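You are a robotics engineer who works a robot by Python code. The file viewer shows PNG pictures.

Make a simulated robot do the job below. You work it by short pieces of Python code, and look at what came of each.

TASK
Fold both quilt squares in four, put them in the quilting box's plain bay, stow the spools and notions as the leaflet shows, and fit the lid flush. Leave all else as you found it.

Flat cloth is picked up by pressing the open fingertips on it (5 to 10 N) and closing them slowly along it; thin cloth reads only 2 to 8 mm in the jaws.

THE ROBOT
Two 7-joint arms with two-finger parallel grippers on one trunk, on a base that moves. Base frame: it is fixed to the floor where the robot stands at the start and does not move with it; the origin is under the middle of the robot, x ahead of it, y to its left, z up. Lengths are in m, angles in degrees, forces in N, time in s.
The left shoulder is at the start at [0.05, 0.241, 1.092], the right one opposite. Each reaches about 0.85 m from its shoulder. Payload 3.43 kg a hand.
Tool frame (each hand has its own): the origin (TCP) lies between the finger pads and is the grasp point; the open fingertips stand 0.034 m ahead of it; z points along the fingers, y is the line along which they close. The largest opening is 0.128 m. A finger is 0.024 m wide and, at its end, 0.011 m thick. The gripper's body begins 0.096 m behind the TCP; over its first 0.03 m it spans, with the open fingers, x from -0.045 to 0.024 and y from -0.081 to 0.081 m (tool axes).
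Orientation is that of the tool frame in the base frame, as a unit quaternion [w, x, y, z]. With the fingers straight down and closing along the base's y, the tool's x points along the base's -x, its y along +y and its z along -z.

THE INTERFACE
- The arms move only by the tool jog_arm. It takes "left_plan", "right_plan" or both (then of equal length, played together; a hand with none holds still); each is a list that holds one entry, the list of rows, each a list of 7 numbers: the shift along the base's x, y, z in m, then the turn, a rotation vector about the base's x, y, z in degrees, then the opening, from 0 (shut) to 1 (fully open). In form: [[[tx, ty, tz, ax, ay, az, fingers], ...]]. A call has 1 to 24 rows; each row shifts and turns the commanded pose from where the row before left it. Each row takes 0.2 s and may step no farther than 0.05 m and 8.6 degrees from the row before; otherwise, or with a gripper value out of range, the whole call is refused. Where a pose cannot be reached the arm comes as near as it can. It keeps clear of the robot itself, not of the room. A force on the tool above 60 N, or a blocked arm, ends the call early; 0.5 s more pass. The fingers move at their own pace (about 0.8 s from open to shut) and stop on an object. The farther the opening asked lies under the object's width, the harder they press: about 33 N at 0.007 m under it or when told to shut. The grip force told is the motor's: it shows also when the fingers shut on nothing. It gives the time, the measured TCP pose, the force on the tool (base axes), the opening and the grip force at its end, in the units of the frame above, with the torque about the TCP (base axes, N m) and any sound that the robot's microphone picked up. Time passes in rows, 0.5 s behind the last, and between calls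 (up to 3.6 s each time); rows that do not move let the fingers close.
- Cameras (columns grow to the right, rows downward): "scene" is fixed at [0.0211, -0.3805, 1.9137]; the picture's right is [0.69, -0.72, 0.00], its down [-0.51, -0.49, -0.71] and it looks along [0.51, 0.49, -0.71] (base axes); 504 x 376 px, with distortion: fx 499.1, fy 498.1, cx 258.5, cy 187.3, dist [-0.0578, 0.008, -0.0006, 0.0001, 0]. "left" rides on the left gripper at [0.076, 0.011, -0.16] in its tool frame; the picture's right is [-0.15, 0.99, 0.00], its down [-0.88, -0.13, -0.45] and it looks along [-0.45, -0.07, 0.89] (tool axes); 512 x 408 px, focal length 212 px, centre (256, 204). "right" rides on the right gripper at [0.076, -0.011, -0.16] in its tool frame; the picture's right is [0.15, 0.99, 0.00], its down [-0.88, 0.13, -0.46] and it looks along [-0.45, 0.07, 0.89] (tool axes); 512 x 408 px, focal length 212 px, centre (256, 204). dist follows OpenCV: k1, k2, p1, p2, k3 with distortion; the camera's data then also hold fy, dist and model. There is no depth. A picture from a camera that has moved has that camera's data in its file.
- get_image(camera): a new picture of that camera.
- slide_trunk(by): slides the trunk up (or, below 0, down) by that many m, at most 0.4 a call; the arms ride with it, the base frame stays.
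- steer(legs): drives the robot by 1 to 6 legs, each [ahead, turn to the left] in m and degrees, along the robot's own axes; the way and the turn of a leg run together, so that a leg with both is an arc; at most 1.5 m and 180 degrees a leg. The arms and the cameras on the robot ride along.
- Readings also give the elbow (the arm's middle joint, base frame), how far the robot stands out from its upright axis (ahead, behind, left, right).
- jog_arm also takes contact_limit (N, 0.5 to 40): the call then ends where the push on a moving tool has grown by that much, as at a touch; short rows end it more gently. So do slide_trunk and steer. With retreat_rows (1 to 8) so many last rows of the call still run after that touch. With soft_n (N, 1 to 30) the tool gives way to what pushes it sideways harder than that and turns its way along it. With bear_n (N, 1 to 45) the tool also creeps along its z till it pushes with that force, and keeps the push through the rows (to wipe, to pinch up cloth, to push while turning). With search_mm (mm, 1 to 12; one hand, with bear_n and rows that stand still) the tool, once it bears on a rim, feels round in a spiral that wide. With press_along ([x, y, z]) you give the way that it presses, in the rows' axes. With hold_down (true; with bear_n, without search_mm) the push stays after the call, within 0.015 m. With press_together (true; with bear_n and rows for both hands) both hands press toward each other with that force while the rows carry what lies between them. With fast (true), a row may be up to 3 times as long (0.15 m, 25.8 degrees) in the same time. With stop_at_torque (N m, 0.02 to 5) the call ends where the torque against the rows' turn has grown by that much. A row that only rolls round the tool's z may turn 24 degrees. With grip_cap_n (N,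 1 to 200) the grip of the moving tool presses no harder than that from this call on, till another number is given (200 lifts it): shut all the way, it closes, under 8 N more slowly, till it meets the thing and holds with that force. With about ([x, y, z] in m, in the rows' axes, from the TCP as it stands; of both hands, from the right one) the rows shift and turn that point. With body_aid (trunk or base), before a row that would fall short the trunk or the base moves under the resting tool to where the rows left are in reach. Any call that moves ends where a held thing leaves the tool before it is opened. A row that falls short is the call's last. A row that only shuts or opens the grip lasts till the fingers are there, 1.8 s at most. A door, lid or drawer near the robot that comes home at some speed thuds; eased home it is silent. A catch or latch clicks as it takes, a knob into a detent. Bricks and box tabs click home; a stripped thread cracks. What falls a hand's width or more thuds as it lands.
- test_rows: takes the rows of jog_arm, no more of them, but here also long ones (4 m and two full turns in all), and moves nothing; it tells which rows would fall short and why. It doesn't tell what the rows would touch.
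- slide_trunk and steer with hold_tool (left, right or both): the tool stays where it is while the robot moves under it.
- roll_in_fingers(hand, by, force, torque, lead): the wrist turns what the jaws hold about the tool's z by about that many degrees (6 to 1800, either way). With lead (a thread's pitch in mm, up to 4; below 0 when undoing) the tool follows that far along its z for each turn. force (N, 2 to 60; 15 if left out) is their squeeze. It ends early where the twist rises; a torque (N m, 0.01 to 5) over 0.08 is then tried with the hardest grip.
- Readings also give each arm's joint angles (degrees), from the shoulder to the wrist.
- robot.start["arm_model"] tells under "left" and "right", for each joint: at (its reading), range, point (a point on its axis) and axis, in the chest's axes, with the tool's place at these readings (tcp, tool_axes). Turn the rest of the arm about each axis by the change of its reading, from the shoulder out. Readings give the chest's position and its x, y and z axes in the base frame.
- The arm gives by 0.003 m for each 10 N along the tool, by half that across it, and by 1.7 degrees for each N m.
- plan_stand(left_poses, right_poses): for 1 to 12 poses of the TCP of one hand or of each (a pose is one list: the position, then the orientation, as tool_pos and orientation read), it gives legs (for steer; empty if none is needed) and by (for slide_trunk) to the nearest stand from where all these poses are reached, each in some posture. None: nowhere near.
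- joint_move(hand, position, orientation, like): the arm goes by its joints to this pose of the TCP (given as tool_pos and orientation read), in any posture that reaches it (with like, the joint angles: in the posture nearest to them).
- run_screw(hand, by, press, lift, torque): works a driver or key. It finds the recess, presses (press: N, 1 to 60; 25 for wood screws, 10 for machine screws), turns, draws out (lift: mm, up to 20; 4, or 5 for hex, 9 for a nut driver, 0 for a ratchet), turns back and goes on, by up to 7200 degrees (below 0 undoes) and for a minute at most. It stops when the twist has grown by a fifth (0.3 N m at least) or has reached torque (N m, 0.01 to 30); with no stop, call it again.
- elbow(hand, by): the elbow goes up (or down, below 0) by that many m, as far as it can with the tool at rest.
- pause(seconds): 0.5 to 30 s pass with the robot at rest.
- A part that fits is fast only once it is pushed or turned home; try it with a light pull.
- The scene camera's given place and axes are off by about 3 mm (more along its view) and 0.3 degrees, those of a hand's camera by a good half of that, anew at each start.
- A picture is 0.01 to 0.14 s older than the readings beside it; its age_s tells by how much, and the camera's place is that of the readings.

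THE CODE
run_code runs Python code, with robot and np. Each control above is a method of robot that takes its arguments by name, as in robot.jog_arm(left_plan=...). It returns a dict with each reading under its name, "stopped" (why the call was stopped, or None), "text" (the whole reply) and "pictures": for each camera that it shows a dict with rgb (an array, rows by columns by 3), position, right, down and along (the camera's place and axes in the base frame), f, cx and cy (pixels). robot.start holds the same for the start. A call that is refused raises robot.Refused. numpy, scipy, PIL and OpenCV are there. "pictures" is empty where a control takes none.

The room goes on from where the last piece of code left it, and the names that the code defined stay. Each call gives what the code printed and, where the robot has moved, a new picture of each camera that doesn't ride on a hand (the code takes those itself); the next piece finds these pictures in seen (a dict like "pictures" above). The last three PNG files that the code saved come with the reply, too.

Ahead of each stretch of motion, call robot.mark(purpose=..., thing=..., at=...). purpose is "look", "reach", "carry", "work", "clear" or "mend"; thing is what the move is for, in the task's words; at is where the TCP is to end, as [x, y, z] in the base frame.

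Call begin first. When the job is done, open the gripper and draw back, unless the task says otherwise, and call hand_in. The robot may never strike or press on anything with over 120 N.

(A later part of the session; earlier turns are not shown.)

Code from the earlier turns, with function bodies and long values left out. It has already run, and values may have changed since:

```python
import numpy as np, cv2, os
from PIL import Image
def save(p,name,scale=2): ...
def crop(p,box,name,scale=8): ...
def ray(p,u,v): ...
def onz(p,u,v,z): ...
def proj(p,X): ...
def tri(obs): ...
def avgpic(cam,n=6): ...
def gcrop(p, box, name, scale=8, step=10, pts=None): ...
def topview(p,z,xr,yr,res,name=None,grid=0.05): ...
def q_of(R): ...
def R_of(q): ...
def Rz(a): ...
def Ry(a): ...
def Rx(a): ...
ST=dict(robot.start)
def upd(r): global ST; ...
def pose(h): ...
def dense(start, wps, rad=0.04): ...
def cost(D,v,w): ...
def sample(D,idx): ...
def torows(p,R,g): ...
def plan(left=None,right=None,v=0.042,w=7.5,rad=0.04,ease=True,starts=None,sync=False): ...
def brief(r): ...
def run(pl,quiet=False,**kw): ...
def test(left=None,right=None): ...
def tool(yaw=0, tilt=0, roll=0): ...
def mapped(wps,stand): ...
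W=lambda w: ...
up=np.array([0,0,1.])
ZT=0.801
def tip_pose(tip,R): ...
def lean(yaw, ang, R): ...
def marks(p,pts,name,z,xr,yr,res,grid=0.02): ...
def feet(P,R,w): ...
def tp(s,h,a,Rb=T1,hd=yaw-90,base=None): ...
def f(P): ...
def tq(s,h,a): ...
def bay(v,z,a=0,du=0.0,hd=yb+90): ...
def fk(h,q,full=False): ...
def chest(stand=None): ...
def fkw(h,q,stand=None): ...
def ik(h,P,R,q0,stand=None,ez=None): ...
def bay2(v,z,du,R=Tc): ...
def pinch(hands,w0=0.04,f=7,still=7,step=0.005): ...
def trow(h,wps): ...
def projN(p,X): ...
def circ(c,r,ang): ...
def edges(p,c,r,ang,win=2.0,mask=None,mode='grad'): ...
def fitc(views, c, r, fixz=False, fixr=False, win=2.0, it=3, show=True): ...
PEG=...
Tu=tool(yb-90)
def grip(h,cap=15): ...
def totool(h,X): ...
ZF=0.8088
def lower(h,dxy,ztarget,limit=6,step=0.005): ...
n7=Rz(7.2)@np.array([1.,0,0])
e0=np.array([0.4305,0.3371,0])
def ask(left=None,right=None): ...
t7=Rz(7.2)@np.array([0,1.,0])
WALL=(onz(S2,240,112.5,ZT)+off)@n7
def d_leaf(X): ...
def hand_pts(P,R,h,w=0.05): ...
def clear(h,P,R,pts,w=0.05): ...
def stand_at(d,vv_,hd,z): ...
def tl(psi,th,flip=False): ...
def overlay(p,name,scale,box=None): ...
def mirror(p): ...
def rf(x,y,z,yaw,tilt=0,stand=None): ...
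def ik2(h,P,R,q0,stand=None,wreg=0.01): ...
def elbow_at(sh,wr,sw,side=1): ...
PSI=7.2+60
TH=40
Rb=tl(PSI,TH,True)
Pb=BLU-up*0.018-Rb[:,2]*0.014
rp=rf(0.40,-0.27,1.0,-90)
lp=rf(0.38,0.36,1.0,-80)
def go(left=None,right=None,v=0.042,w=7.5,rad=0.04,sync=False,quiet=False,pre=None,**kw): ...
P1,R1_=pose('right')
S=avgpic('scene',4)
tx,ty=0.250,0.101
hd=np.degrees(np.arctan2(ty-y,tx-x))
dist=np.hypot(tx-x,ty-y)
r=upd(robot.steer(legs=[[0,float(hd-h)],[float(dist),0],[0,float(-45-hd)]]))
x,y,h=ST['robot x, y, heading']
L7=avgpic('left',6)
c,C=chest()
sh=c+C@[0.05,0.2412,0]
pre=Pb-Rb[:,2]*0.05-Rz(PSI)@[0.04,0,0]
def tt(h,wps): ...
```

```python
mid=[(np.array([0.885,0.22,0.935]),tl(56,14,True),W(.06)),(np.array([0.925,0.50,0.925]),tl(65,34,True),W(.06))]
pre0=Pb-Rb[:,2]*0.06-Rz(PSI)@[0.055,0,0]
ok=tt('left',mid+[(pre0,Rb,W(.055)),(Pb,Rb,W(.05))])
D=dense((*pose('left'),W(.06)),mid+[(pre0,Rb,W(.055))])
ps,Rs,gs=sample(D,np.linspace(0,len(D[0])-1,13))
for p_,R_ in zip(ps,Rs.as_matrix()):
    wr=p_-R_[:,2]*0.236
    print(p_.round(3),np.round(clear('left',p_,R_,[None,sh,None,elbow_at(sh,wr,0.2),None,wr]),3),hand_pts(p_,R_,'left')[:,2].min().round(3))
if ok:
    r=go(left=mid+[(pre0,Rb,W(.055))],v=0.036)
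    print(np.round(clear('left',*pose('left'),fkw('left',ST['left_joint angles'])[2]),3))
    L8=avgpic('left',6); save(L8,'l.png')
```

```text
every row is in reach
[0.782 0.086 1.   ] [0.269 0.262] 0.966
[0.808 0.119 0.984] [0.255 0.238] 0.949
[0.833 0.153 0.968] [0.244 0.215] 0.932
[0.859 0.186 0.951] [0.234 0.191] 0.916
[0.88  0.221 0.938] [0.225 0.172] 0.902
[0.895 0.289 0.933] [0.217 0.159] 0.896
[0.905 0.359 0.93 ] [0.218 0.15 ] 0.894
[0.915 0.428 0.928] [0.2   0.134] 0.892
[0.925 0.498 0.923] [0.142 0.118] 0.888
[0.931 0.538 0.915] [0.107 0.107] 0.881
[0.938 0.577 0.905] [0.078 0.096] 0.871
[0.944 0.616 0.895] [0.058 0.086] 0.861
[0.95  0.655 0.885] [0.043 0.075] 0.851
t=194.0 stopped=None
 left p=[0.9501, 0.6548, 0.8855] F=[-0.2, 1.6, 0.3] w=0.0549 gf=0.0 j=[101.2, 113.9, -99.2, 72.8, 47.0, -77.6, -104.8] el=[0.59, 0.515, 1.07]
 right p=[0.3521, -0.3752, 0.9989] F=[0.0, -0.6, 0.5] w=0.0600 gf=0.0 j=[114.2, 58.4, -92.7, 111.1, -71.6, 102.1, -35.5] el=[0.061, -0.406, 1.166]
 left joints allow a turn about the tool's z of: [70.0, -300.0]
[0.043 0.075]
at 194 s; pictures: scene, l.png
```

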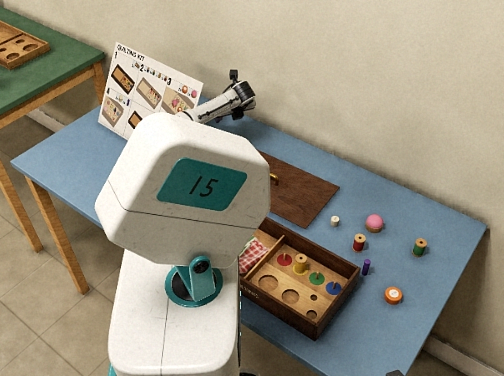

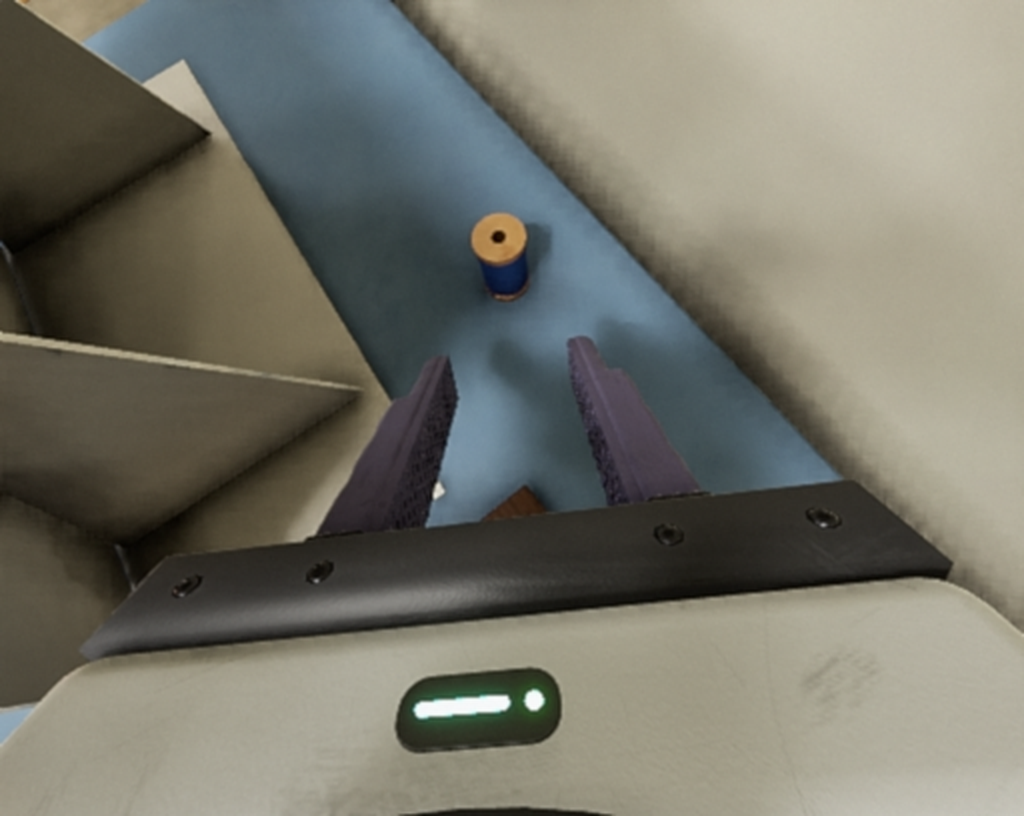

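```python
g=onz(L8,249,118.3,0.8465); print(g)
cb8,_=fitc([(L8,None)],g,0.0155,fixz=True,win=2)
cb8h,_=fitc([(L8,None)],g,0.0042,fixz=True,win=1.5)
print('wall',[round(float(onz(L8,a/2,b/2,ZT)@n7-WALL),4) for a,b in ((392,0),(600,218),(842,478))])
print('prop foot',onz(L8,180,194,0.802),'base corner',onz(L8,222,246,0.802))
print('left cam check of discs'); 
for k in ('red','blu'): fitc([(L7,None)],[*PEG[k],ZF],0.0205,fixz=True)
BLU=cb8h
Pb=BLU-up*0.018-Rb[:,2]*0.014
q,e,pts=ik2('left',Pb,Rb,np.array(ST['left_joint angles'])); print(q.round(0),e,np.round(clear('left',Pb,Rb,pts,0.046),3))
tt('left',[(Pb-Rb[:,2]*0.035-Rz(PSI)@[0.01,0,0],Rb,W(.05)),(Pb,Rb,W(.046))])
```

```text
[0.9904 0.7504 0.8465]
[0.9903 0.7507 0.8465] 0.0155 n [48] mad px 0.09
[0.9904 0.7509 0.8465] 0.0039 n [48] mad px 0.05
wall [0.0045, 0.0038, 0.0008]
prop foot [0.8711 0.7329 0.802 ] base corner [0.8891 0.6467 0.802 ]
left cam check of discs
[0.6662 0.1424 0.8088] 0.0206 n [48] mad px 0.05
[ 0.6849 -0.0132  0.8088] 0.0203 n [48] mad px 0.06
[ 108.   97. -128.   30.   72.  -52. -122.] 2.04882238626746e-05 [0.044 0.028]
   every row is in reach
at 194 s; pictures: scene
```

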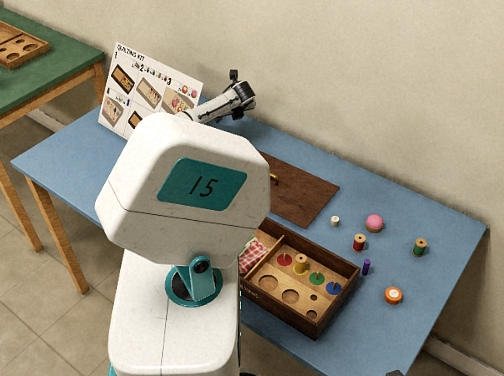

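```python
Pb=BLU-up*0.016-Rb[:,2]*0.014
robot.mark(purpose='reach',thing='blue spool',at=[float(a) for a in Pb])
r=go(left=[(Pb-Rb[:,2]*0.035-Rz(PSI)@[0.01,0,0],Rb,W(.05)),(Pb,Rb,W(.046))],v=0.022)
r=grip('left',18)
L9=avgpic('left',6)
c9,_=fitc([(L9,None)],BLU,0.0042,fixz=True,win=2.5)
fitc([(L9,None)],c9,0.0155,fixz=True,win=1.5)
fitc([(L9,None),(L8,None)],c9,0.0155,win=1.5)
holdB=totool('left',c9); axB=pose('left')[1].T@up; print(holdB,axB)
gcrop(L9,(200,120,310,240),'l.png',8,pts=np.vstack([projN(L9,circ(c9,0.0155,np.radians(np.arange(0,360,30)))),projN(L9,circ(c9-0.0455*up,0.0155,np.radians(np.arange(180,320,20))))]))
```

```text
t=195.7 stopped=None
 left p=[0.9871, 0.7428, 0.8419] F=[-1.4, 1.1, 2.8] w=0.0459 gf=0.0 j=[106.6, 97.0, -126.1, 29.8, 72.3, -52.6, -121.6] el=[0.666, 0.467, 1.076]
 right p=[0.3522, -0.3751, 0.9991] F=[0.1, -0.6, 0.5] w=0.0600 gf=0.1 j=[114.3, 58.5, -92.7, 111.1, -71.6, 102.1, -35.5] el=[0.061, -0.406, 1.166]
 left joints allow a turn about the tool's z of: [50.0, -300.0]
grip 0.0291 15.7 [-1.4, 0.9, 2.7] None
[0.9888 0.7505 0.8465] 0.0042 n [48] mad px 0.04
[0.9889 0.7505 0.8465] 0.0156 n [48] mad px 0.13
[0.989  0.7496 0.8489] 0.0153 n [47, 48] mad px 0.34
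[ 0.009  -0.0013  0.0015] [ 0.643   0.0008 -0.7658]
at 197 s; pictures: scene, l.png
```

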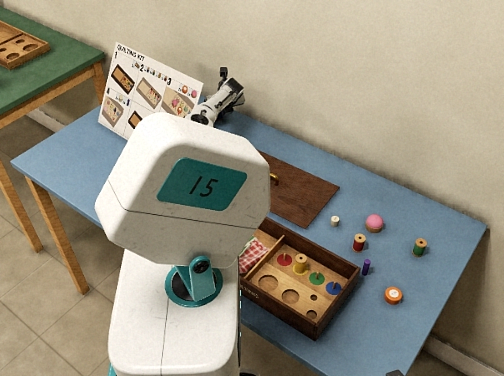

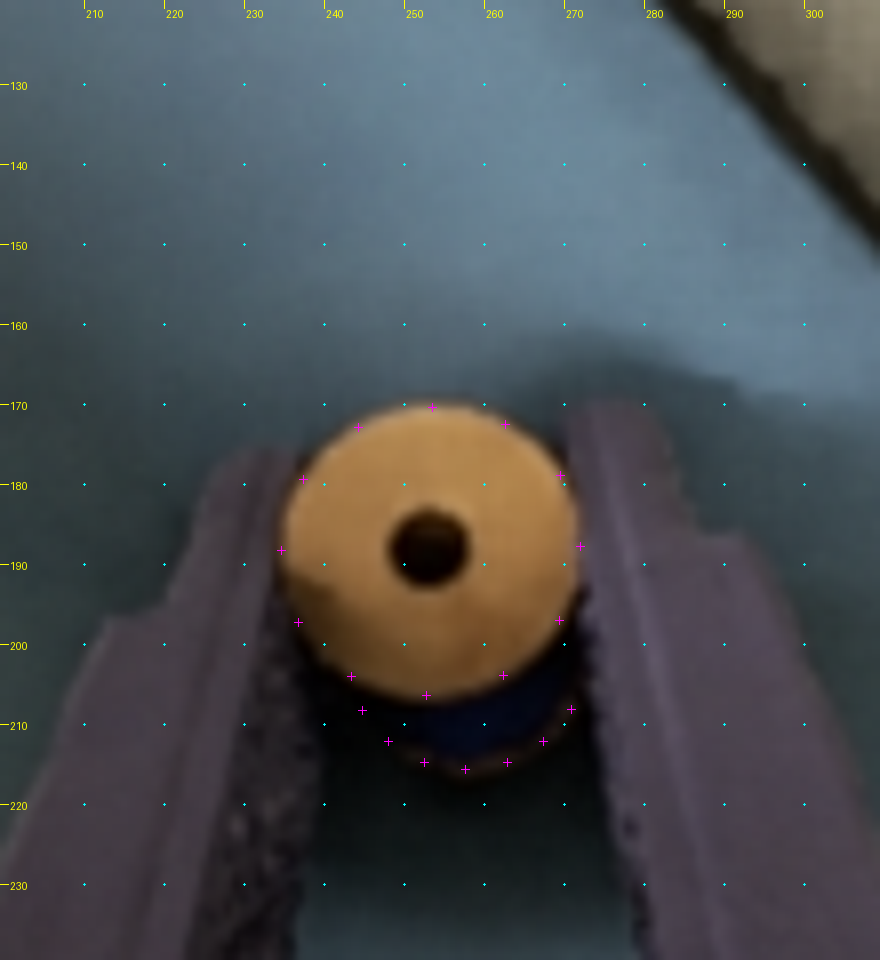

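```python
P0=pose('left')[0]
Rw=tl(7.3-62,TH,True)
wpl=[(P0+0.045*up-Rz(PSI)@[0.05,0,0],Rb,0),(np.array([0.93,0.52,0.935]),tl(58,TH,True),0),(np.array([0.89,0.25,0.95]),tl(5,TH,True),0),(np.array([0.80,0.06,0.95]),tl(-48,TH,True),0)]
rp=rf(0.47,-0.36,1.0,-94)
D=dense((*pose('left'),0),wpl)
ps,Rs,gs=sample(D,np.linspace(0,len(D[0])-1,17)); q=np.array(ST['left_joint angles'])
for p_,R_ in zip(ps,Rs.as_matrix()):
    q,e,pts=ik2('left',p_,R_,q); print(p_.round(3),q.round(0),round(e,4),pts[3].round(3),np.round(clear('left',p_,R_,pts),3))
tt('left',wpl)
for hd in (-30,-10,11.5):
    q,e,pts=ik2('left',wpl[-1][0],wpl[-1][1],q,stand=(0.2555,0.0991,hd,1.092)); print(hd,q.round(0),round(e,4),pts[3].round(3))
```

```text
[0.987 0.743 0.842] [ 107.   97. -126.   30.   72.  -53. -122.] 0.0 [0.665 0.467 1.076] [0.044 0.028]
[0.982 0.731 0.853] [ 104.  102. -113.   40.   61.  -58. -118.] 0.0 [0.646 0.483 1.075] [0.044 0.034]
[0.977 0.72  0.864] [ 102.  105. -107.   47.   56.  -63. -115.] 0.0 [0.632 0.492 1.075] [0.046 0.04 ]
[0.973 0.708 0.875] [ 101.  107. -103.   53.   53.  -67. -113.] 0.0 [0.622 0.499 1.075] [0.048 0.046]
[0.968 0.695 0.884] [ 100.  109. -100.   58.   51.  -70. -112.] 0.0 [0.613 0.504 1.076] [0.048 0.052]
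[0.958 0.653 0.899] [  99.  113.  -96.   72.   48.  -77. -108.] 0.0 [0.593 0.514 1.075] [0.042 0.069]
[0.949 0.609 0.911] [  99.  115.  -94.   83.   47.  -83. -104.] 0.0 [0.582 0.519 1.075] [0.056 0.083]
[0.94  0.565 0.923] [  99.  116.  -92.   93.   47.  -89. -100.] 0.0 [0.578 0.521 1.075] [0.081 0.098]
[0.931 0.521 0.933] [ 99. 116. -91. 101.  47. -94. -97.] 0.0 [0.581 0.52  1.075] [0.117 0.112]
[0.92  0.454 0.939] [ 99. 117. -90. 113.  49. -94. -99.] 0.0 [0.573 0.523 1.074] [0.162 0.132]
[0.91  0.387 0.942] [ 100.  117.  -90.  122.   51.  -92. -102.] 0.0 [0.577 0.521 1.073] [0.203 0.154]
[0.9   0.319 0.946] [ 100.  114.  -90.  129.   54.  -90. -105.] 0.0 [0.59  0.516 1.075] [0.196 0.178]
[0.888 0.253 0.949] [ 101.  110.  -90.  133.   56.  -87. -109.] 0.0 [0.61  0.506 1.078] [0.187 0.204]
[0.868 0.204 0.95 ] [ 101.  109.  -90.  137.   59.  -82. -115.] 0.0 [0.616 0.503 1.078] [0.185 0.222]
[0.845 0.156 0.95 ] [ 101.  106.  -90.  140.   62.  -77. -122.] 0.0 [0.626 0.497 1.08 ] [0.182 0.246]
[0.823 0.108 0.95 ] [ 102.  103.  -91.  141.   66.  -72. -129.] 0.0 [0.642 0.486 1.084] [0.179 0.271]
[0.8  0.06 0.95] [ 101.   97.  -91.  140.   70.  -67. -137.] 0.0 [0.664 0.469 1.089] [0.179 0.3  ]
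   every row is in reach
-30 [  99.   71.  -92.  128.   69.  -63. -135.] 0.0 [0.666 0.471 1.111]
-10 [  97.   40.  -91.  109.   73.  -58. -142.] 0.0 [0.624 0.464 1.121]
11.5 [  94.    9.  -88.   85.   81.  -55. -159.] 0.0 [0.553 0.435 1.114]
at 197 s; pictures: scene
```

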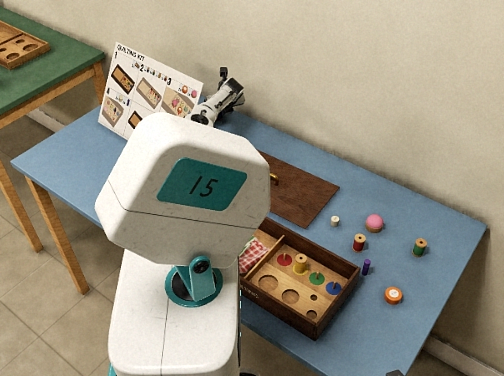

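```python
import inspect
print(wpl)
print(rp)
print(pose('left'),pose('right'))
```

```text
[(array([0.9676, 0.6967, 0.8868]), array([[ 0.2969,  0.9219,  0.2491],
       [ 0.7062, -0.3875,  0.5926],
       [ 0.6428,  0.    , -0.766 ]]), 0), (array([0.93 , 0.52 , 0.935]), array([[ 0.4059,  0.848 ,  0.3406],
       [ 0.6496, -0.5299,  0.5451],
       [ 0.6428,  0.    , -0.766 ]]), 0), (array([0.89, 0.25, 0.95]), array([[ 0.7631,  0.0872,  0.6403],
       [ 0.0668, -0.9962,  0.056 ],
       [ 0.6428,  0.    , -0.766 ]]), 0), (array([0.8 , 0.06, 0.95]), array([[ 0.5126, -0.7431,  0.4301],
       [-0.5693, -0.6691, -0.4777],
       [ 0.6428,  0.    , -0.766 ]]), 0)]
(array([ 0.3374, -0.4872,  1.    ]), array([[ 0.7501,  0.6613,  0.    ],
       [ 0.6613, -0.7501,  0.    ],
       [ 0.    ,  0.    , -1.    ]]))
(array([0.987 , 0.7428, 0.8418]), array([[ 0.296 ,  0.9221,  0.2495],
       [ 0.7063, -0.3871,  0.5927],
       [ 0.643 ,  0.0008, -0.7658]])) (array([ 0.3523, -0.3751,  0.999 ]), array([[ 0.7049,  0.7093, -0.0011],
       [ 0.7093, -0.7049, -0.0026],
       [-0.0026,  0.0011, -1.    ]]))
at 197 s; pictures: none, as the robot has not moved
```

```python
robot.mark(purpose='carry',thing='blue spool',at=[0.688,-0.014,0.85])
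r=go(left=wpl,right=[(*rp,W(.06))],v=0.035)
print(r['text'])
L8=avgpic('left',4); save(L8,'L8.png') if False else None
Image.fromarray(np.clip(L8['rgb'],0,255).astype(np.uint8)).resize((1024,816),Image.BICUBIC).save('L8.png')
```

```text
t=202.5 stopped=None
 left p=[0.8002, 0.0596, 0.9494] F=[-1.8, -1.9, -0.2] w=0.0288 gf=16.0 j=[101.5, 97.4, -91.6, 139.8, 69.9, -66.8, -136.5] el=[0.664, 0.468, 1.088]
 right p=[0.3382, -0.4881, 0.9991] F=[0.1, 0.6, 0.5] w=0.0600 gf=0.0 j=[111.4, 59.4, -93.7, 90.6, -78.8, 104.4, -54.1] el=[0.059, -0.407, 1.156]
 left joints allow a turn about the tool's z of: [30.0, -310.0] | right joints allow a turn about the tool's z of: [230.0, -120.0]
clock: 202.5
left_tool_pos: [0.8002, 0.0596, 0.9494]
left_orientation: [0.14, 0.858, -0.38, 0.315]
left_force: [-1.8, -1.9, -0.2]
left_ft_torque: [0.23, -0.15, 0.31]
left_gripper_width: 0.0288
left_grasp_force: 16.0
left_joint angles: [101.5, 97.4, -91.6, 139.8, 69.9, -66.8, -136.5]
left_elbow: [0.664, 0.468, 1.088]
right_tool_pos: [0.3382, -0.4881, 0.9991]
right_orientation: [0.0, 0.934, 0.357, 0.001]
right_force: [0.1, 0.6, 0.5]
right_ft_torque: [-0.19, -0.02, 0.09]
right_gripper_width: 0.06
right_grasp_force: 0.0
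right_joint angles: [111.4, 59.4, -93.7, 90.6, -78.8, 104.4, -54.1]
right_elbow: [0.059, -0.407, 1.156]
left joints allow a turn about the tool's z of: [30.0, -310.0]
right joints allow a turn about the tool's z of: [230.0, -120.0]
trunk travel left (down, up): [-0.264, 0.137]
robot x, y, heading: [0.2555, 0.0991, -44.5]
stands out: [0.54, 0.28, 0.61, 0.56]
chest position: [0.2562, 0.0971, 1.093]
chest axes: [[0.7127, -0.7015, -0.0001], [0.7015, 0.7127, -0.0001], [0.0001, 0.0, 1.0]]
at 202 s; pictures: scene, L8.png
```

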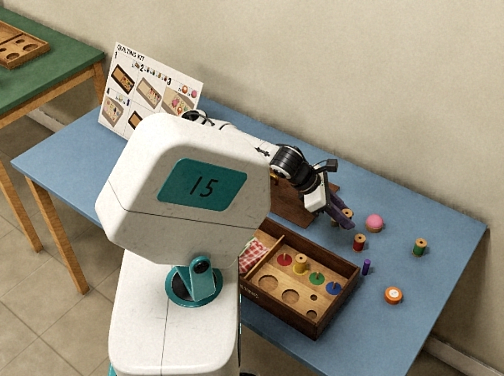

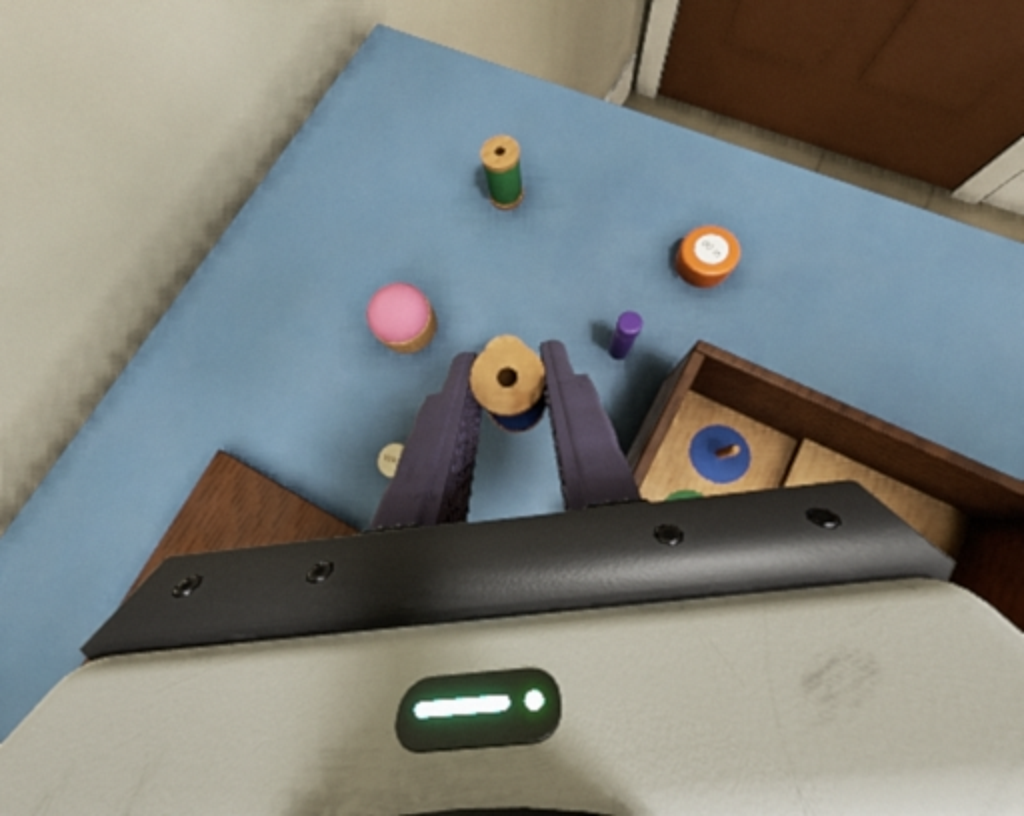

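```python
r=upd(robot.steer(legs=[[0,56.5]],hold_tool='left')); brief(r); print(r['robot x, y, heading'], r['stands out'])
L9=avgpic('left',6); R9=avgpic('right',6)
def big(p,name,s=2): Image.fromarray(np.clip(p['rgb'],0,255).astype(np.uint8)).resize((p['rgb'].shape[1]*s,p['rgb'].shape[0]*s),Image.BICUBIC).save(name)
big(L9,'L9.png'); big(R9,'R9.png')
```

```text
t=211.3 stopped=None
 left p=[0.801, 0.0635, 0.9498] F=[0.4, 0.4, 1.8] w=0.0288 gf=15.4 j=[95.9, 8.9, -90.7, 85.0, 82.6, -52.4, -159.3] el=[0.548, 0.436, 1.124]
 right p=[0.7906, -0.154, 0.9989] F=[0.9, 0.4, -0.2] w=0.0600 gf=0.2 j=[110.9, 59.3, -93.0, 90.6, -79.0, 104.9, -53.9] el=[0.571, -0.343, 1.154]
[0.2561, 0.0957, 12.4] [0.56, 0.28, 0.32, 0.56]
at 211 s; pictures: scene, L9.png, R9.png
```

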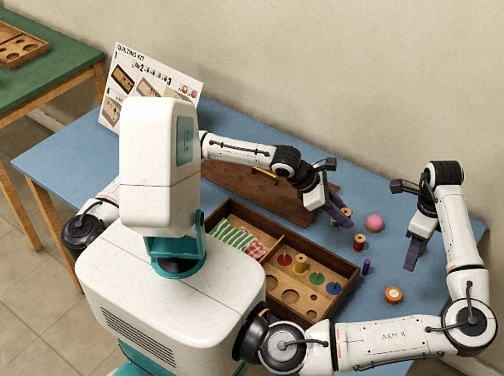

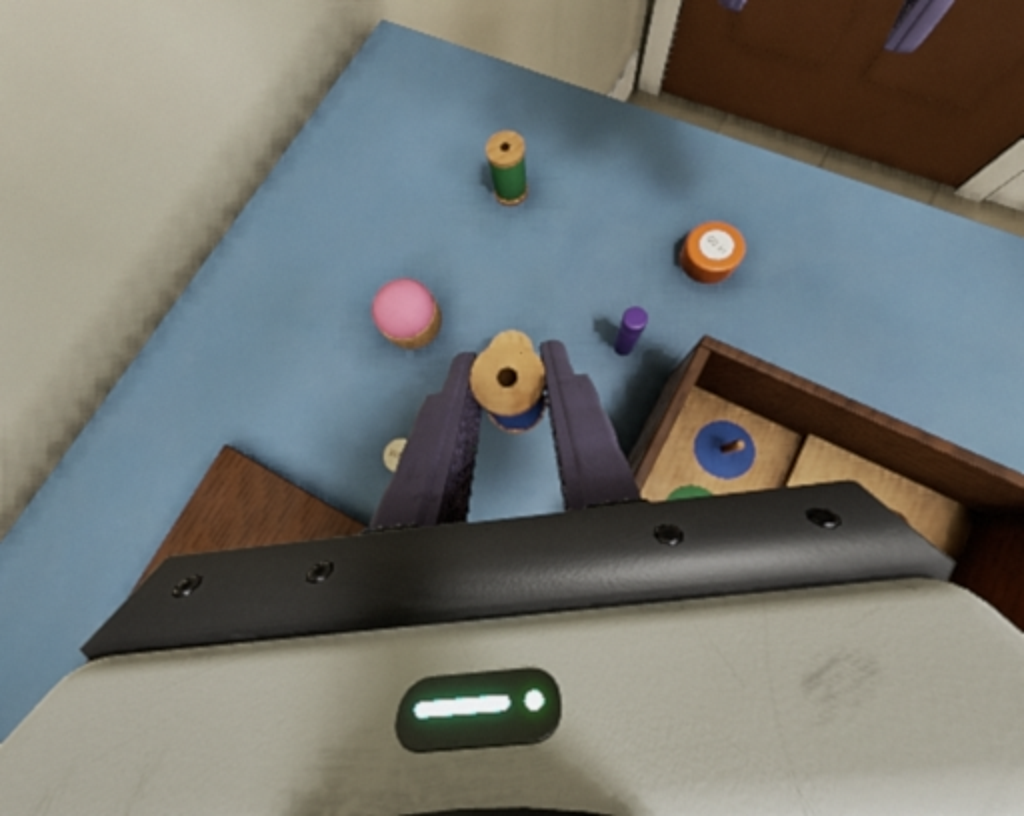

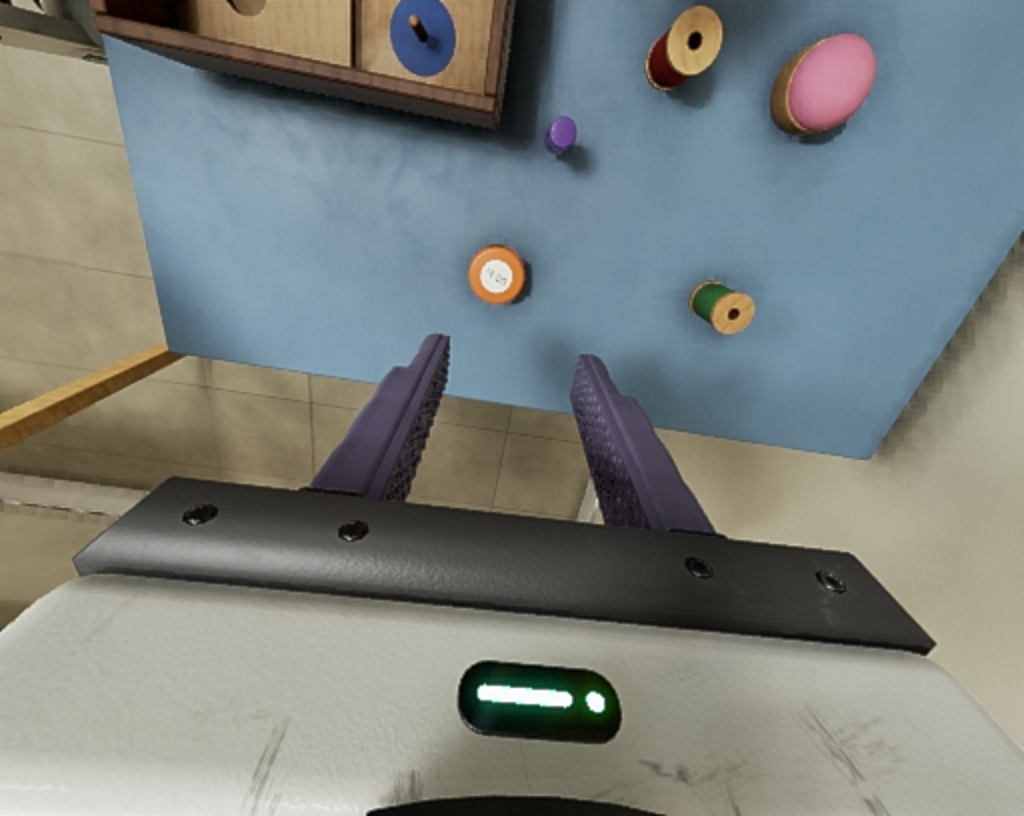

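```python
print('blue disc')
for nm,p,px in (('L9',L9,(724/2,449/2)),('R9',R9,(423/2,37/2))):
    c=onz(p,px[0],px[1],ZF); print(nm,c); fitc([(p,None)],c,0.0205,fixz=True)
print('green spool top')
for nm,p,px in (('L9',L9,(505/2,147/2)),('R9',R9,(733/2,313/2))):
    c=onz(p,px[0],px[1],0.8465); print(nm,c); fitc([(p,None)],c,0.0155,fixz=True)
print('red spool top')
c=onz(R9,695/2,39/2,0.8465); print(c); fitc([(R9,None)],c,0.0155,fixz=True)
# placing pose
for dpsi in (-60,-66,-72,-78):
    Rp=tl(7.3+dpsi,40,True)
    top=np.array([0.6875,-0.0137,0.847+0.0455])
    P=top-Rp@np.array(holdB)
    print(dpsi,P); tt('left',[(P+[0,0,0.04],Rp,0),(P,Rp,0),(P-[0,0,0.038],Rp,0)])
    print(ik2('left',P-[0,0,0.038],Rp,np.array(ST['left_joint angles']),ST['robot x, y, heading']))
```

```text
blue disc
L9 [ 0.6864 -0.0128  0.8088]
[ 0.6871 -0.0129  0.8088] 0.0206 n [48] mad px 0.06
R9 [ 0.6884 -0.0145  0.8088]
[ 0.6876 -0.0137  0.8088] 0.0208 n [36] mad px 0.06
green spool top
L9 [ 0.9466 -0.1112  0.8465]
[ 0.9475 -0.1114  0.8465] 0.0154 n [44] mad px 0.08
R9 [ 0.9485 -0.1103  0.8465]
[ 0.9478 -0.1104  0.8465] 0.0154 n [48] mad px 0.10
red spool top
[0.8457 0.023  0.8465]
[0.8452 0.0223 0.8465] 0.0153 n [48] mad px 0.06
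-60 [ 0.6817 -0.0082  0.8878]
   every row is in reach
Traceback (most recent call last):
  File "code67", line 7, in ik2
    s=least_squares(res,np.clip(q0,lo+1e-3,hi-1e-3),bounds=(lo,hi),max_nfev=60)
  File "code67", line 5, in res
    p,Q,pts=fkw(h,q,stand)
            ~~~^^^^^^^^^^^
  File "code49", line 18, in fkw
    c,C=chest(stand); P,Q,pts=fk(h,q,True); return C@P+c,C@Q,[C@p+c for p in pts]
        ~~~~~^^^^^^^
  File "code49", line 16, in chest
    x,y,hd,z=stand; return np.array([x,y,z]),Rz(hd)
    ^^^^^^^^
ValueError: not enough values to unpack (expected 4, got 3)
at 211 s; pictures: scene
```

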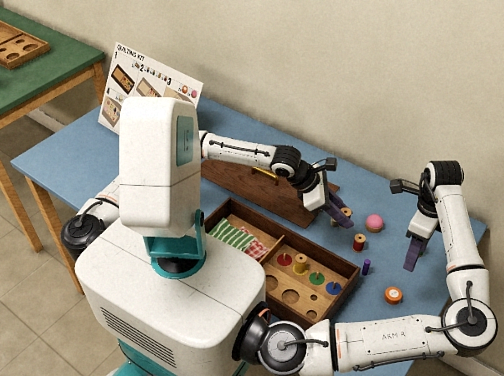

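```python
STAND=(*ST['robot x, y, heading'],1.092)
print([ (j['range']) for j in robot.start['arm_model']['left']['joints']] if 'joints' in robot.start['arm_model']['left'] else robot.start['arm_model']['left'])
for dpsi in (-55,-60,-66,-72,-78,-85):
    Rp=tl(7.3+dpsi,40,True)
    top=np.array([0.6875,-0.0137,0.847+0.0455])
    P=top-Rp@np.array(holdB)
    print(dpsi,P); tt('left',[(P+[0,0,0.04],Rp,0),(P,Rp,0),(P-[0,0,0.038],Rp,0)])
    Pf=P-[0,0,0.038]
    print(ik2('left',Pf,Rp,np.array(ST['left_joint angles']),STAND))
    # finger clearance to right wall / far wall
    pts=[]
    for s in (-1,1):
        for x in (-0.012,0.012):
            for y,z in ((0.0185,0.034),(0.0295,0.034),(0.0185,0),(0.034,0.0),(0.04,-0.03)):
                pts.append(Pf+Rp@[x,s*y,z])
    pts=np.array(pts)-[0.6875,-0.0137,0]
    u=pts@(Rz(7.3)@[1,0,0]); v=pts@(Rz(7.3)@[0,1,0]); m=pts[:,2]<0.875
    print('   far max',u[m].max(),'right min',v[m].min(),'zmin',pts[:,2].min())
```

```text
{'at': [138.39, 53.72, -110.9, 112.56, 122.89, -97.55, 55.86], 'range': [[-66.0, 170.0], [-23.0, 147.0], [-147.0, 147.0], [2.0, 144.0], [-164.0, 164.0], [-115.0, 115.0], [-172.0, 172.0]], 'point': [[0.05, 0.1768, 0.0], [0.05, 0.2412, 0.0], [0.0865, 0.3161, 0.0412], [0.1871, 0.48, 0.1437], [0.2538, 0.4119, 0.167], [0.3675, 0.2447, 0.1938], [0.3673, 0.2445, 0.1388]], 'axis': [[0.0, -1.0, 0.0], [-0.7477, 0.0, 0.664], [-0.3929, -0.8061, -0.4425], [0.5076, 0.2111, -0.8353], [-0.5574, 0.8198, -0.1315], [-0.8273, -0.5617, 0.0053], [0.0043, 0.0031, 1.0]], 'slides': [False, False, False, False, False, False, False], 'tcp': [0.3665, 0.244, -0.0422], 'tool_axes': [[-1.0, -0.0006, 0.0043], [-0.0006, 1.0, -0.0031], [-0.0043, -0.0031, -1.0]]}
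-55 [ 0.6813 -0.0088  0.8878]
   every row is in reach
(array([  83.5395,    2.5606,  -95.6261,  103.6406,   51.9874,  -57.6256, -128.4002]), np.float64(2.804188369549351e-06), [array([0.267 , 0.2791, 1.092 ]), array([0.2531, 0.342 , 1.092 ]), array([0.3424, 0.3658, 1.0816]), array([0.5556, 0.4023, 1.0552]), array([0.5766, 0.3069, 1.0455]), array([0.5792, 0.1035, 1.0306]), array([0.603 , 0.0774, 0.9884])])
   far max 0.03640695698349464 right min -0.03665466607375427 zmin 0.8160424516439809
-60 [ 0.6817 -0.0082  0.8878]
   every row is in reach
(array([  84.2847,    3.9514,  -96.0338,  102.7669,   56.1951,  -53.4688, -135.6498]), np.float64(2.50185849453043e-06), [array([0.267 , 0.2791, 1.092 ]), array([0.2531, 0.342 , 1.092 ]), array([0.3419, 0.368 , 1.0828]), array([0.5545, 0.4098, 1.059 ]), array([0.5792, 0.3155, 1.0483]), array([0.5898, 0.1125, 1.0306]), array([0.6112, 0.0844, 0.9884])])
   far max 0.03602319121341721 right min -0.035476024894323 zmin 0.8160424516439809
-66 [ 0.6823 -0.0077  0.8878]
   every row is in reach
(array([  85.4479,    5.2017,  -96.8339,  101.1817,   62.547 ,  -48.7267, -145.3314]), np.float64(1.9731076068523553e-06), [array([0.267 , 0.2791, 1.092 ]), array([0.2531, 0.342 , 1.092 ]), array([0.3415, 0.37  , 1.0847]), array([0.5535, 0.4165, 1.065 ]), array([0.5829, 0.3238, 1.0526]), array([0.6035, 0.122 , 1.0305]), array([0.6219, 0.0918, 0.9884])])
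   far max 0.03520118770412868 right min -0.03370619836567765 zmin 0.8160424516439809
-72 [ 0.683  -0.0071  0.8878]
   every row is in reach
(array([  86.3798,    6.0163,  -97.5026,   99.03  ,   70.2531,  -44.9623, -156.5685]), np.float64(1.198590393656353e-06), [array([0.267 , 0.2791, 1.092 ]), array([0.2531, 0.342 , 1.092 ]), array([0.3412, 0.3713, 1.0862]), array([0.5527, 0.4209, 1.0698]), array([0.5871, 0.33  , 1.0561]), array([0.6182, 0.1301, 1.0305]), array([0.6333, 0.0981, 0.9884])])
   far max 0.03399351261603145 right min -0.031567079674262456 zmin 0.8160424516439809
-78 [ 0.6837 -0.0067  0.8878]
   every row is in reach
(array([  86.0286,    6.5135,  -96.9276,   96.3351,   78.4837,  -43.551 , -169.5275]), np.float64(5.28265197254815e-07), [array([0.267 , 0.2791, 1.092 ]), array([0.2531, 0.342 , 1.092 ]), array([0.3409, 0.372 , 1.0857]), array([0.5519, 0.4235, 1.0682]), array([0.5913, 0.3346, 1.055 ]), array([0.6336, 0.1365, 1.0305]), array([0.6453, 0.1031, 0.9884])])
   far max 0.03241339749011332 right min -0.02908210545209996 zmin 0.8160424516439809
-85 [ 0.6846 -0.0063  0.8878]
   left hand would fall short: row 1, 2, 3 (row 1: joint 7 at its end (1 is at the shoulder); short by 0.062 m and 14.0 degrees; another posture of the arm reaches the last 
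(array([  99.8582,    3.3156, -111.7631,   96.6987,   89.9855,  -27.8307, -172.    ]), np.float64(0.007936303225283532), [array([0.267 , 0.2791, 1.092 ]), array([0.2531, 0.342 , 1.092 ]), array([0.3413, 0.3668, 1.108 ]), array([0.5533, 0.4074, 1.1379]), array([0.5921, 0.3236, 1.1046]), array([0.6329, 0.1389, 1.0284]), array([0.6441, 0.1048, 0.9866])])
   far max 0.03539475323033149 right min -0.025782365172328875 zmin 0.8160424516439809
at 211 s; pictures: scene
```

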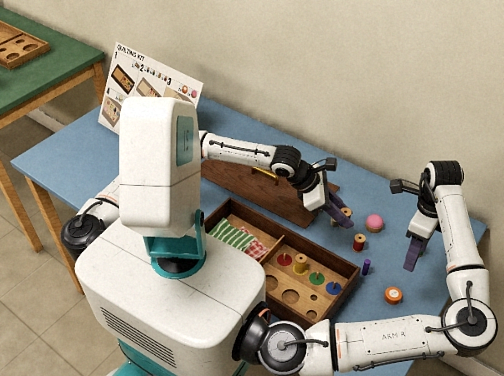

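```python
Rp=tl(7.3-74,40,True)
top=np.array([0.6873,-0.0133,0.847+0.0455])
P=top-Rp@np.array(holdB)
GS=np.array([0.9478,-0.1106])
print(tt('right',[(np.array([*GS,0.90]),Tu,W(.06)),(np.array([*GS,0.848]),Tu,W(.045))]))
robot.mark(purpose='carry',thing='blue spool',at=[float(P[0]),float(P[1]),0.85])
r=go(left=[(np.array([P[0],P[1],0.945]),Rp,0),(P,Rp,0)],right=[(np.array([*GS,0.96]),Tu,W(.06)),(np.array([*GS,0.90]),Tu,W(.06))],v=0.032,rad=0.02)
L10=avgpic('left',6); R10=avgpic('right',6); big(L10,'L10.png'); big(R10,'R10.png')
```

```text
every row is in reach
True
t=213.4 stopped=None
 left p=[0.682, -0.0069, 0.8879] F=[0.2, -2.4, 0.1] w=0.0288 gf=16.0 j=[89.4, 6.5, -93.9, 99.3, 76.9, -47.6, -161.4] el=[0.553, 0.425, 1.089]
 right p=[0.9479, -0.1105, 0.8996] F=[0.2, 0.2, 2.2] w=0.0600 gf=0.1 j=[95.6, 27.9, -94.8, 35.3, -85.5, 92.8, -77.5] el=[0.659, -0.192, 1.119]
 left joints allow a turn about the tool's z of: [10.0, -360.0] | right joints allow a turn about the tool's z of: [250.0, -90.0]
at 213 s; pictures: scene, L10.png, R10.png
```

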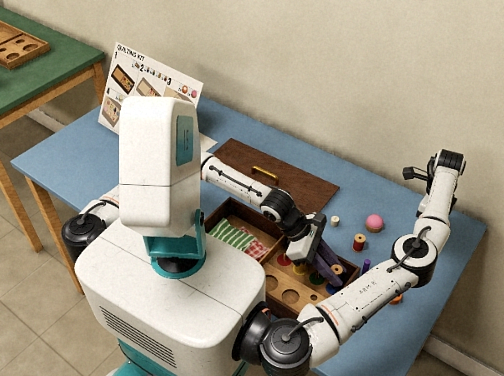

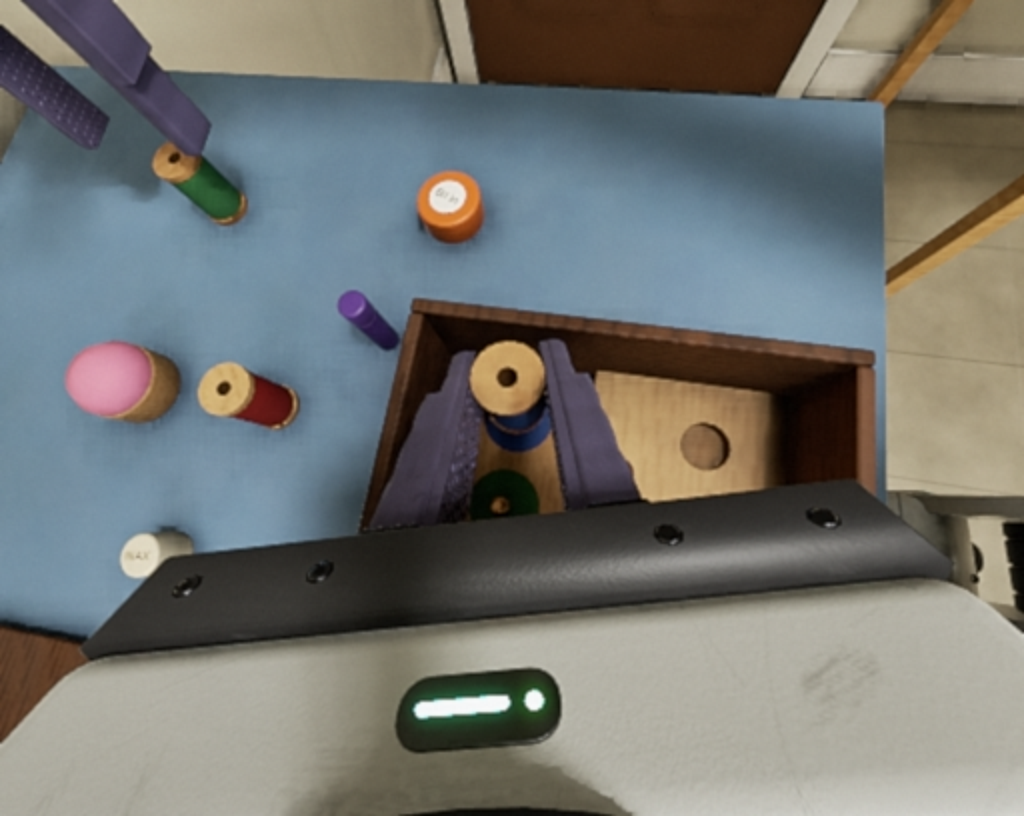

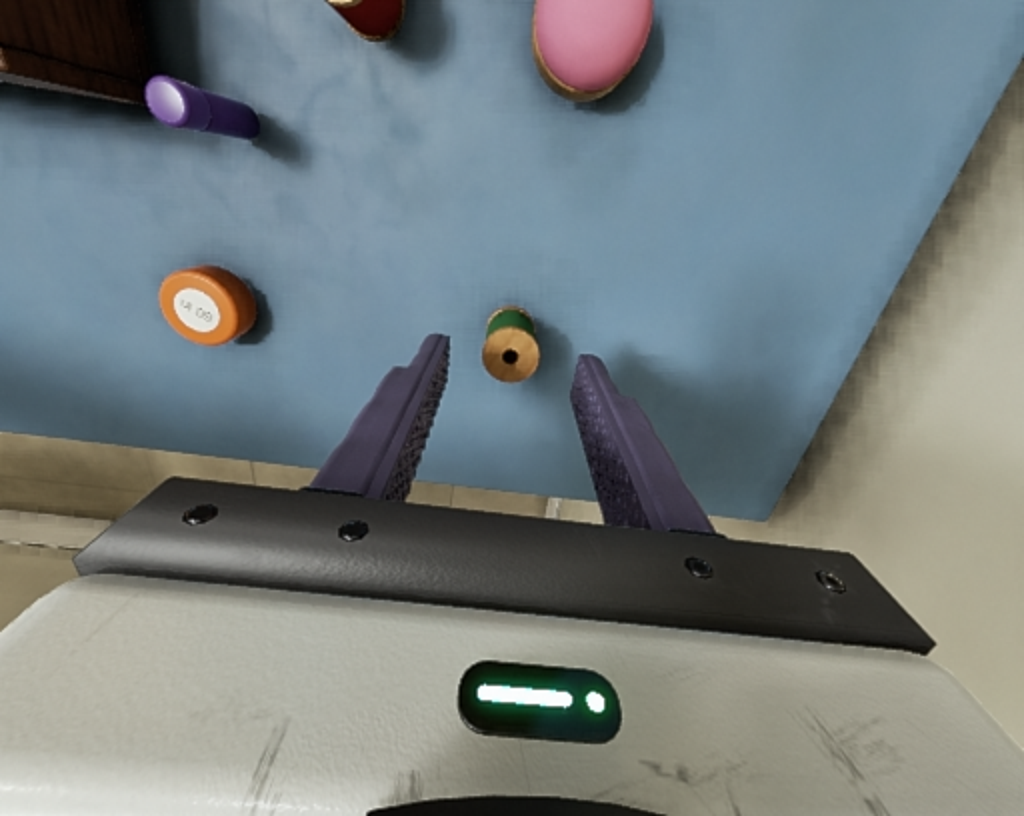

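```python
p_,R_=pose('left'); tp=p_+R_@np.array(holdB); print('pred top',tp)
ct,rt=fitc([(L10,None)],tp,0.0155,fixr=True)
ct2,rt=fitc([(L10,None)],tp,0.0155,fixz=True)
cb,rb=fitc([(L10,None)],tp,0.0042,fixz=True,win=1.5)
print('green disc'); cg,_=fitc([(L10,(190,380))],[0.681,0.038,ZF],0.0206,fixz=True,fixr=True)
print('blue disc'); cbl,_=fitc([(L10,(55,170))],[0.6873,-0.0133,ZF],0.0206,fixz=True,fixr=True)
print('spool bottom'); cbo,_=fitc([(L10,(65,160))],tp-[0,0,0.0455],0.0155,fixz=True,fixr=True,win=1.2)
th=np.radians(np.arange(0,360,20))
def ring(c,r): return [np.array(c)+[r*np.cos(a),r*np.sin(a),0] for a in th]
pts=[proj(L10,x) for x in ring(cg,0.0206)+ring(cbl,0.0206)+ring(ct2,0.0155)+ring(cbo,0.0155)+[np.array([*cg[:2],0.838])]]
gcrop(L10,(215,160,295,270),'a.png',8,pts=pts); gcrop(L10,(215,160,295,270),'b.png',8)
print('green spool'); c=onz(R10,510/2,356/2,0.8465); cgs,_=fitc([(R10,None)],c,0.0155,fixz=True); print(totool('right',cgs))
```

```text
pred top [ 0.6863 -0.0136  0.8926]
[ 0.6853 -0.0134  0.8948] 0.0155 n [48] mad px 0.16
[ 0.6858 -0.014   0.8926] 0.0157 n [48] mad px 0.16
[ 0.6859 -0.0139  0.8926] 0.0041 n [48] mad px 0.04
green disc
[0.6815 0.0387 0.8088] 0.0206 n [47] mad px 0.09
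blue disc
[ 0.6879 -0.013   0.8088] 0.0206 n [47] mad px 0.05
spool bottom
[ 0.687  -0.0134  0.8471] 0.0155 n [46] mad px 0.24
green spool
[ 0.9473 -0.1119  0.8465] 0.0152 n [48] mad px 0.13
[-0.0012 -0.0007  0.0531]
at 213 s; pictures: a.png, b.png
```

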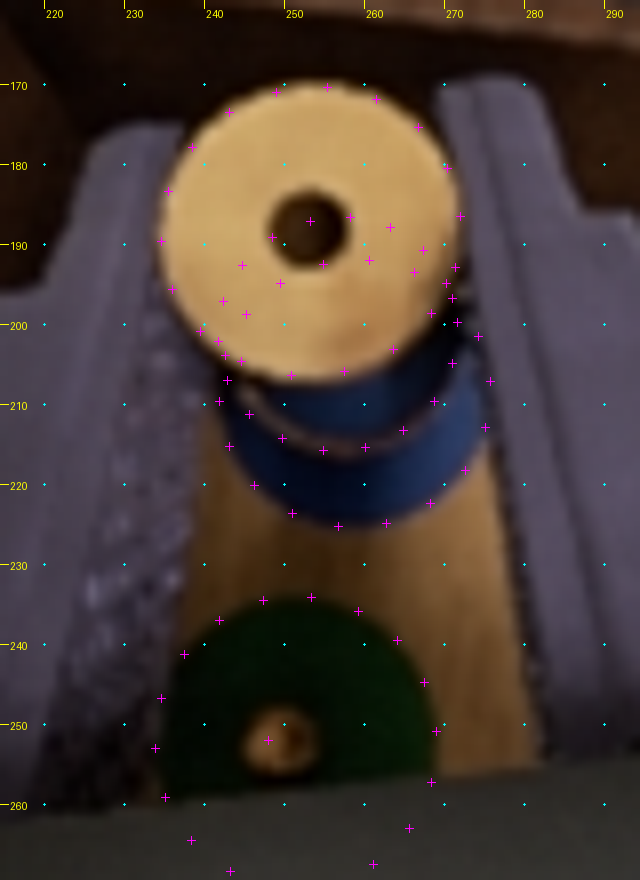

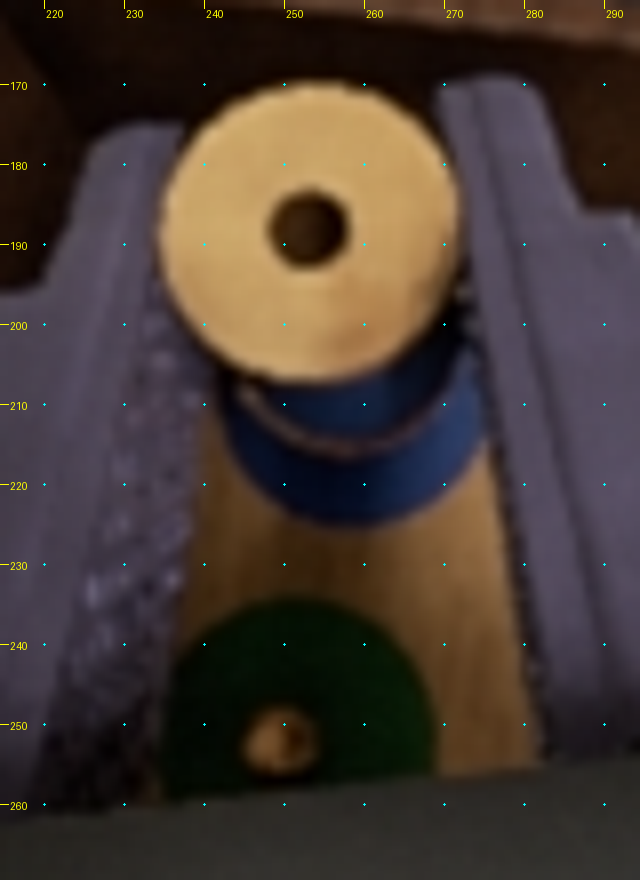

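```python
r=lower('left',(0.0008,0.0004),0.8485)
L11=avgpic('left',4); gcrop(L11,(215,160,295,270),'a.png',6)
```

```text
t=215.5 stopped=None
 left p=[0.6839, -0.0061, 0.8486] F=[1.6, -1.1, 1.7] w=0.0288 gf=15.3 j=[86.5, 6.2, -97.8, 98.0, 73.1, -43.8, -160.9] el=[0.553, 0.423, 1.071]
 right p=[0.948, -0.1107, 0.8998] F=[0.3, 0.2, 2.1] w=0.0600 gf=0.0 j=[95.7, 27.9, -94.7, 35.3, -85.5, 93.0, -77.5] el=[0.659, -0.192, 1.119]
 left joints allow a turn about the tool's z of: [10.0, -350.0]
at 215 s; pictures: scene, a.png
```

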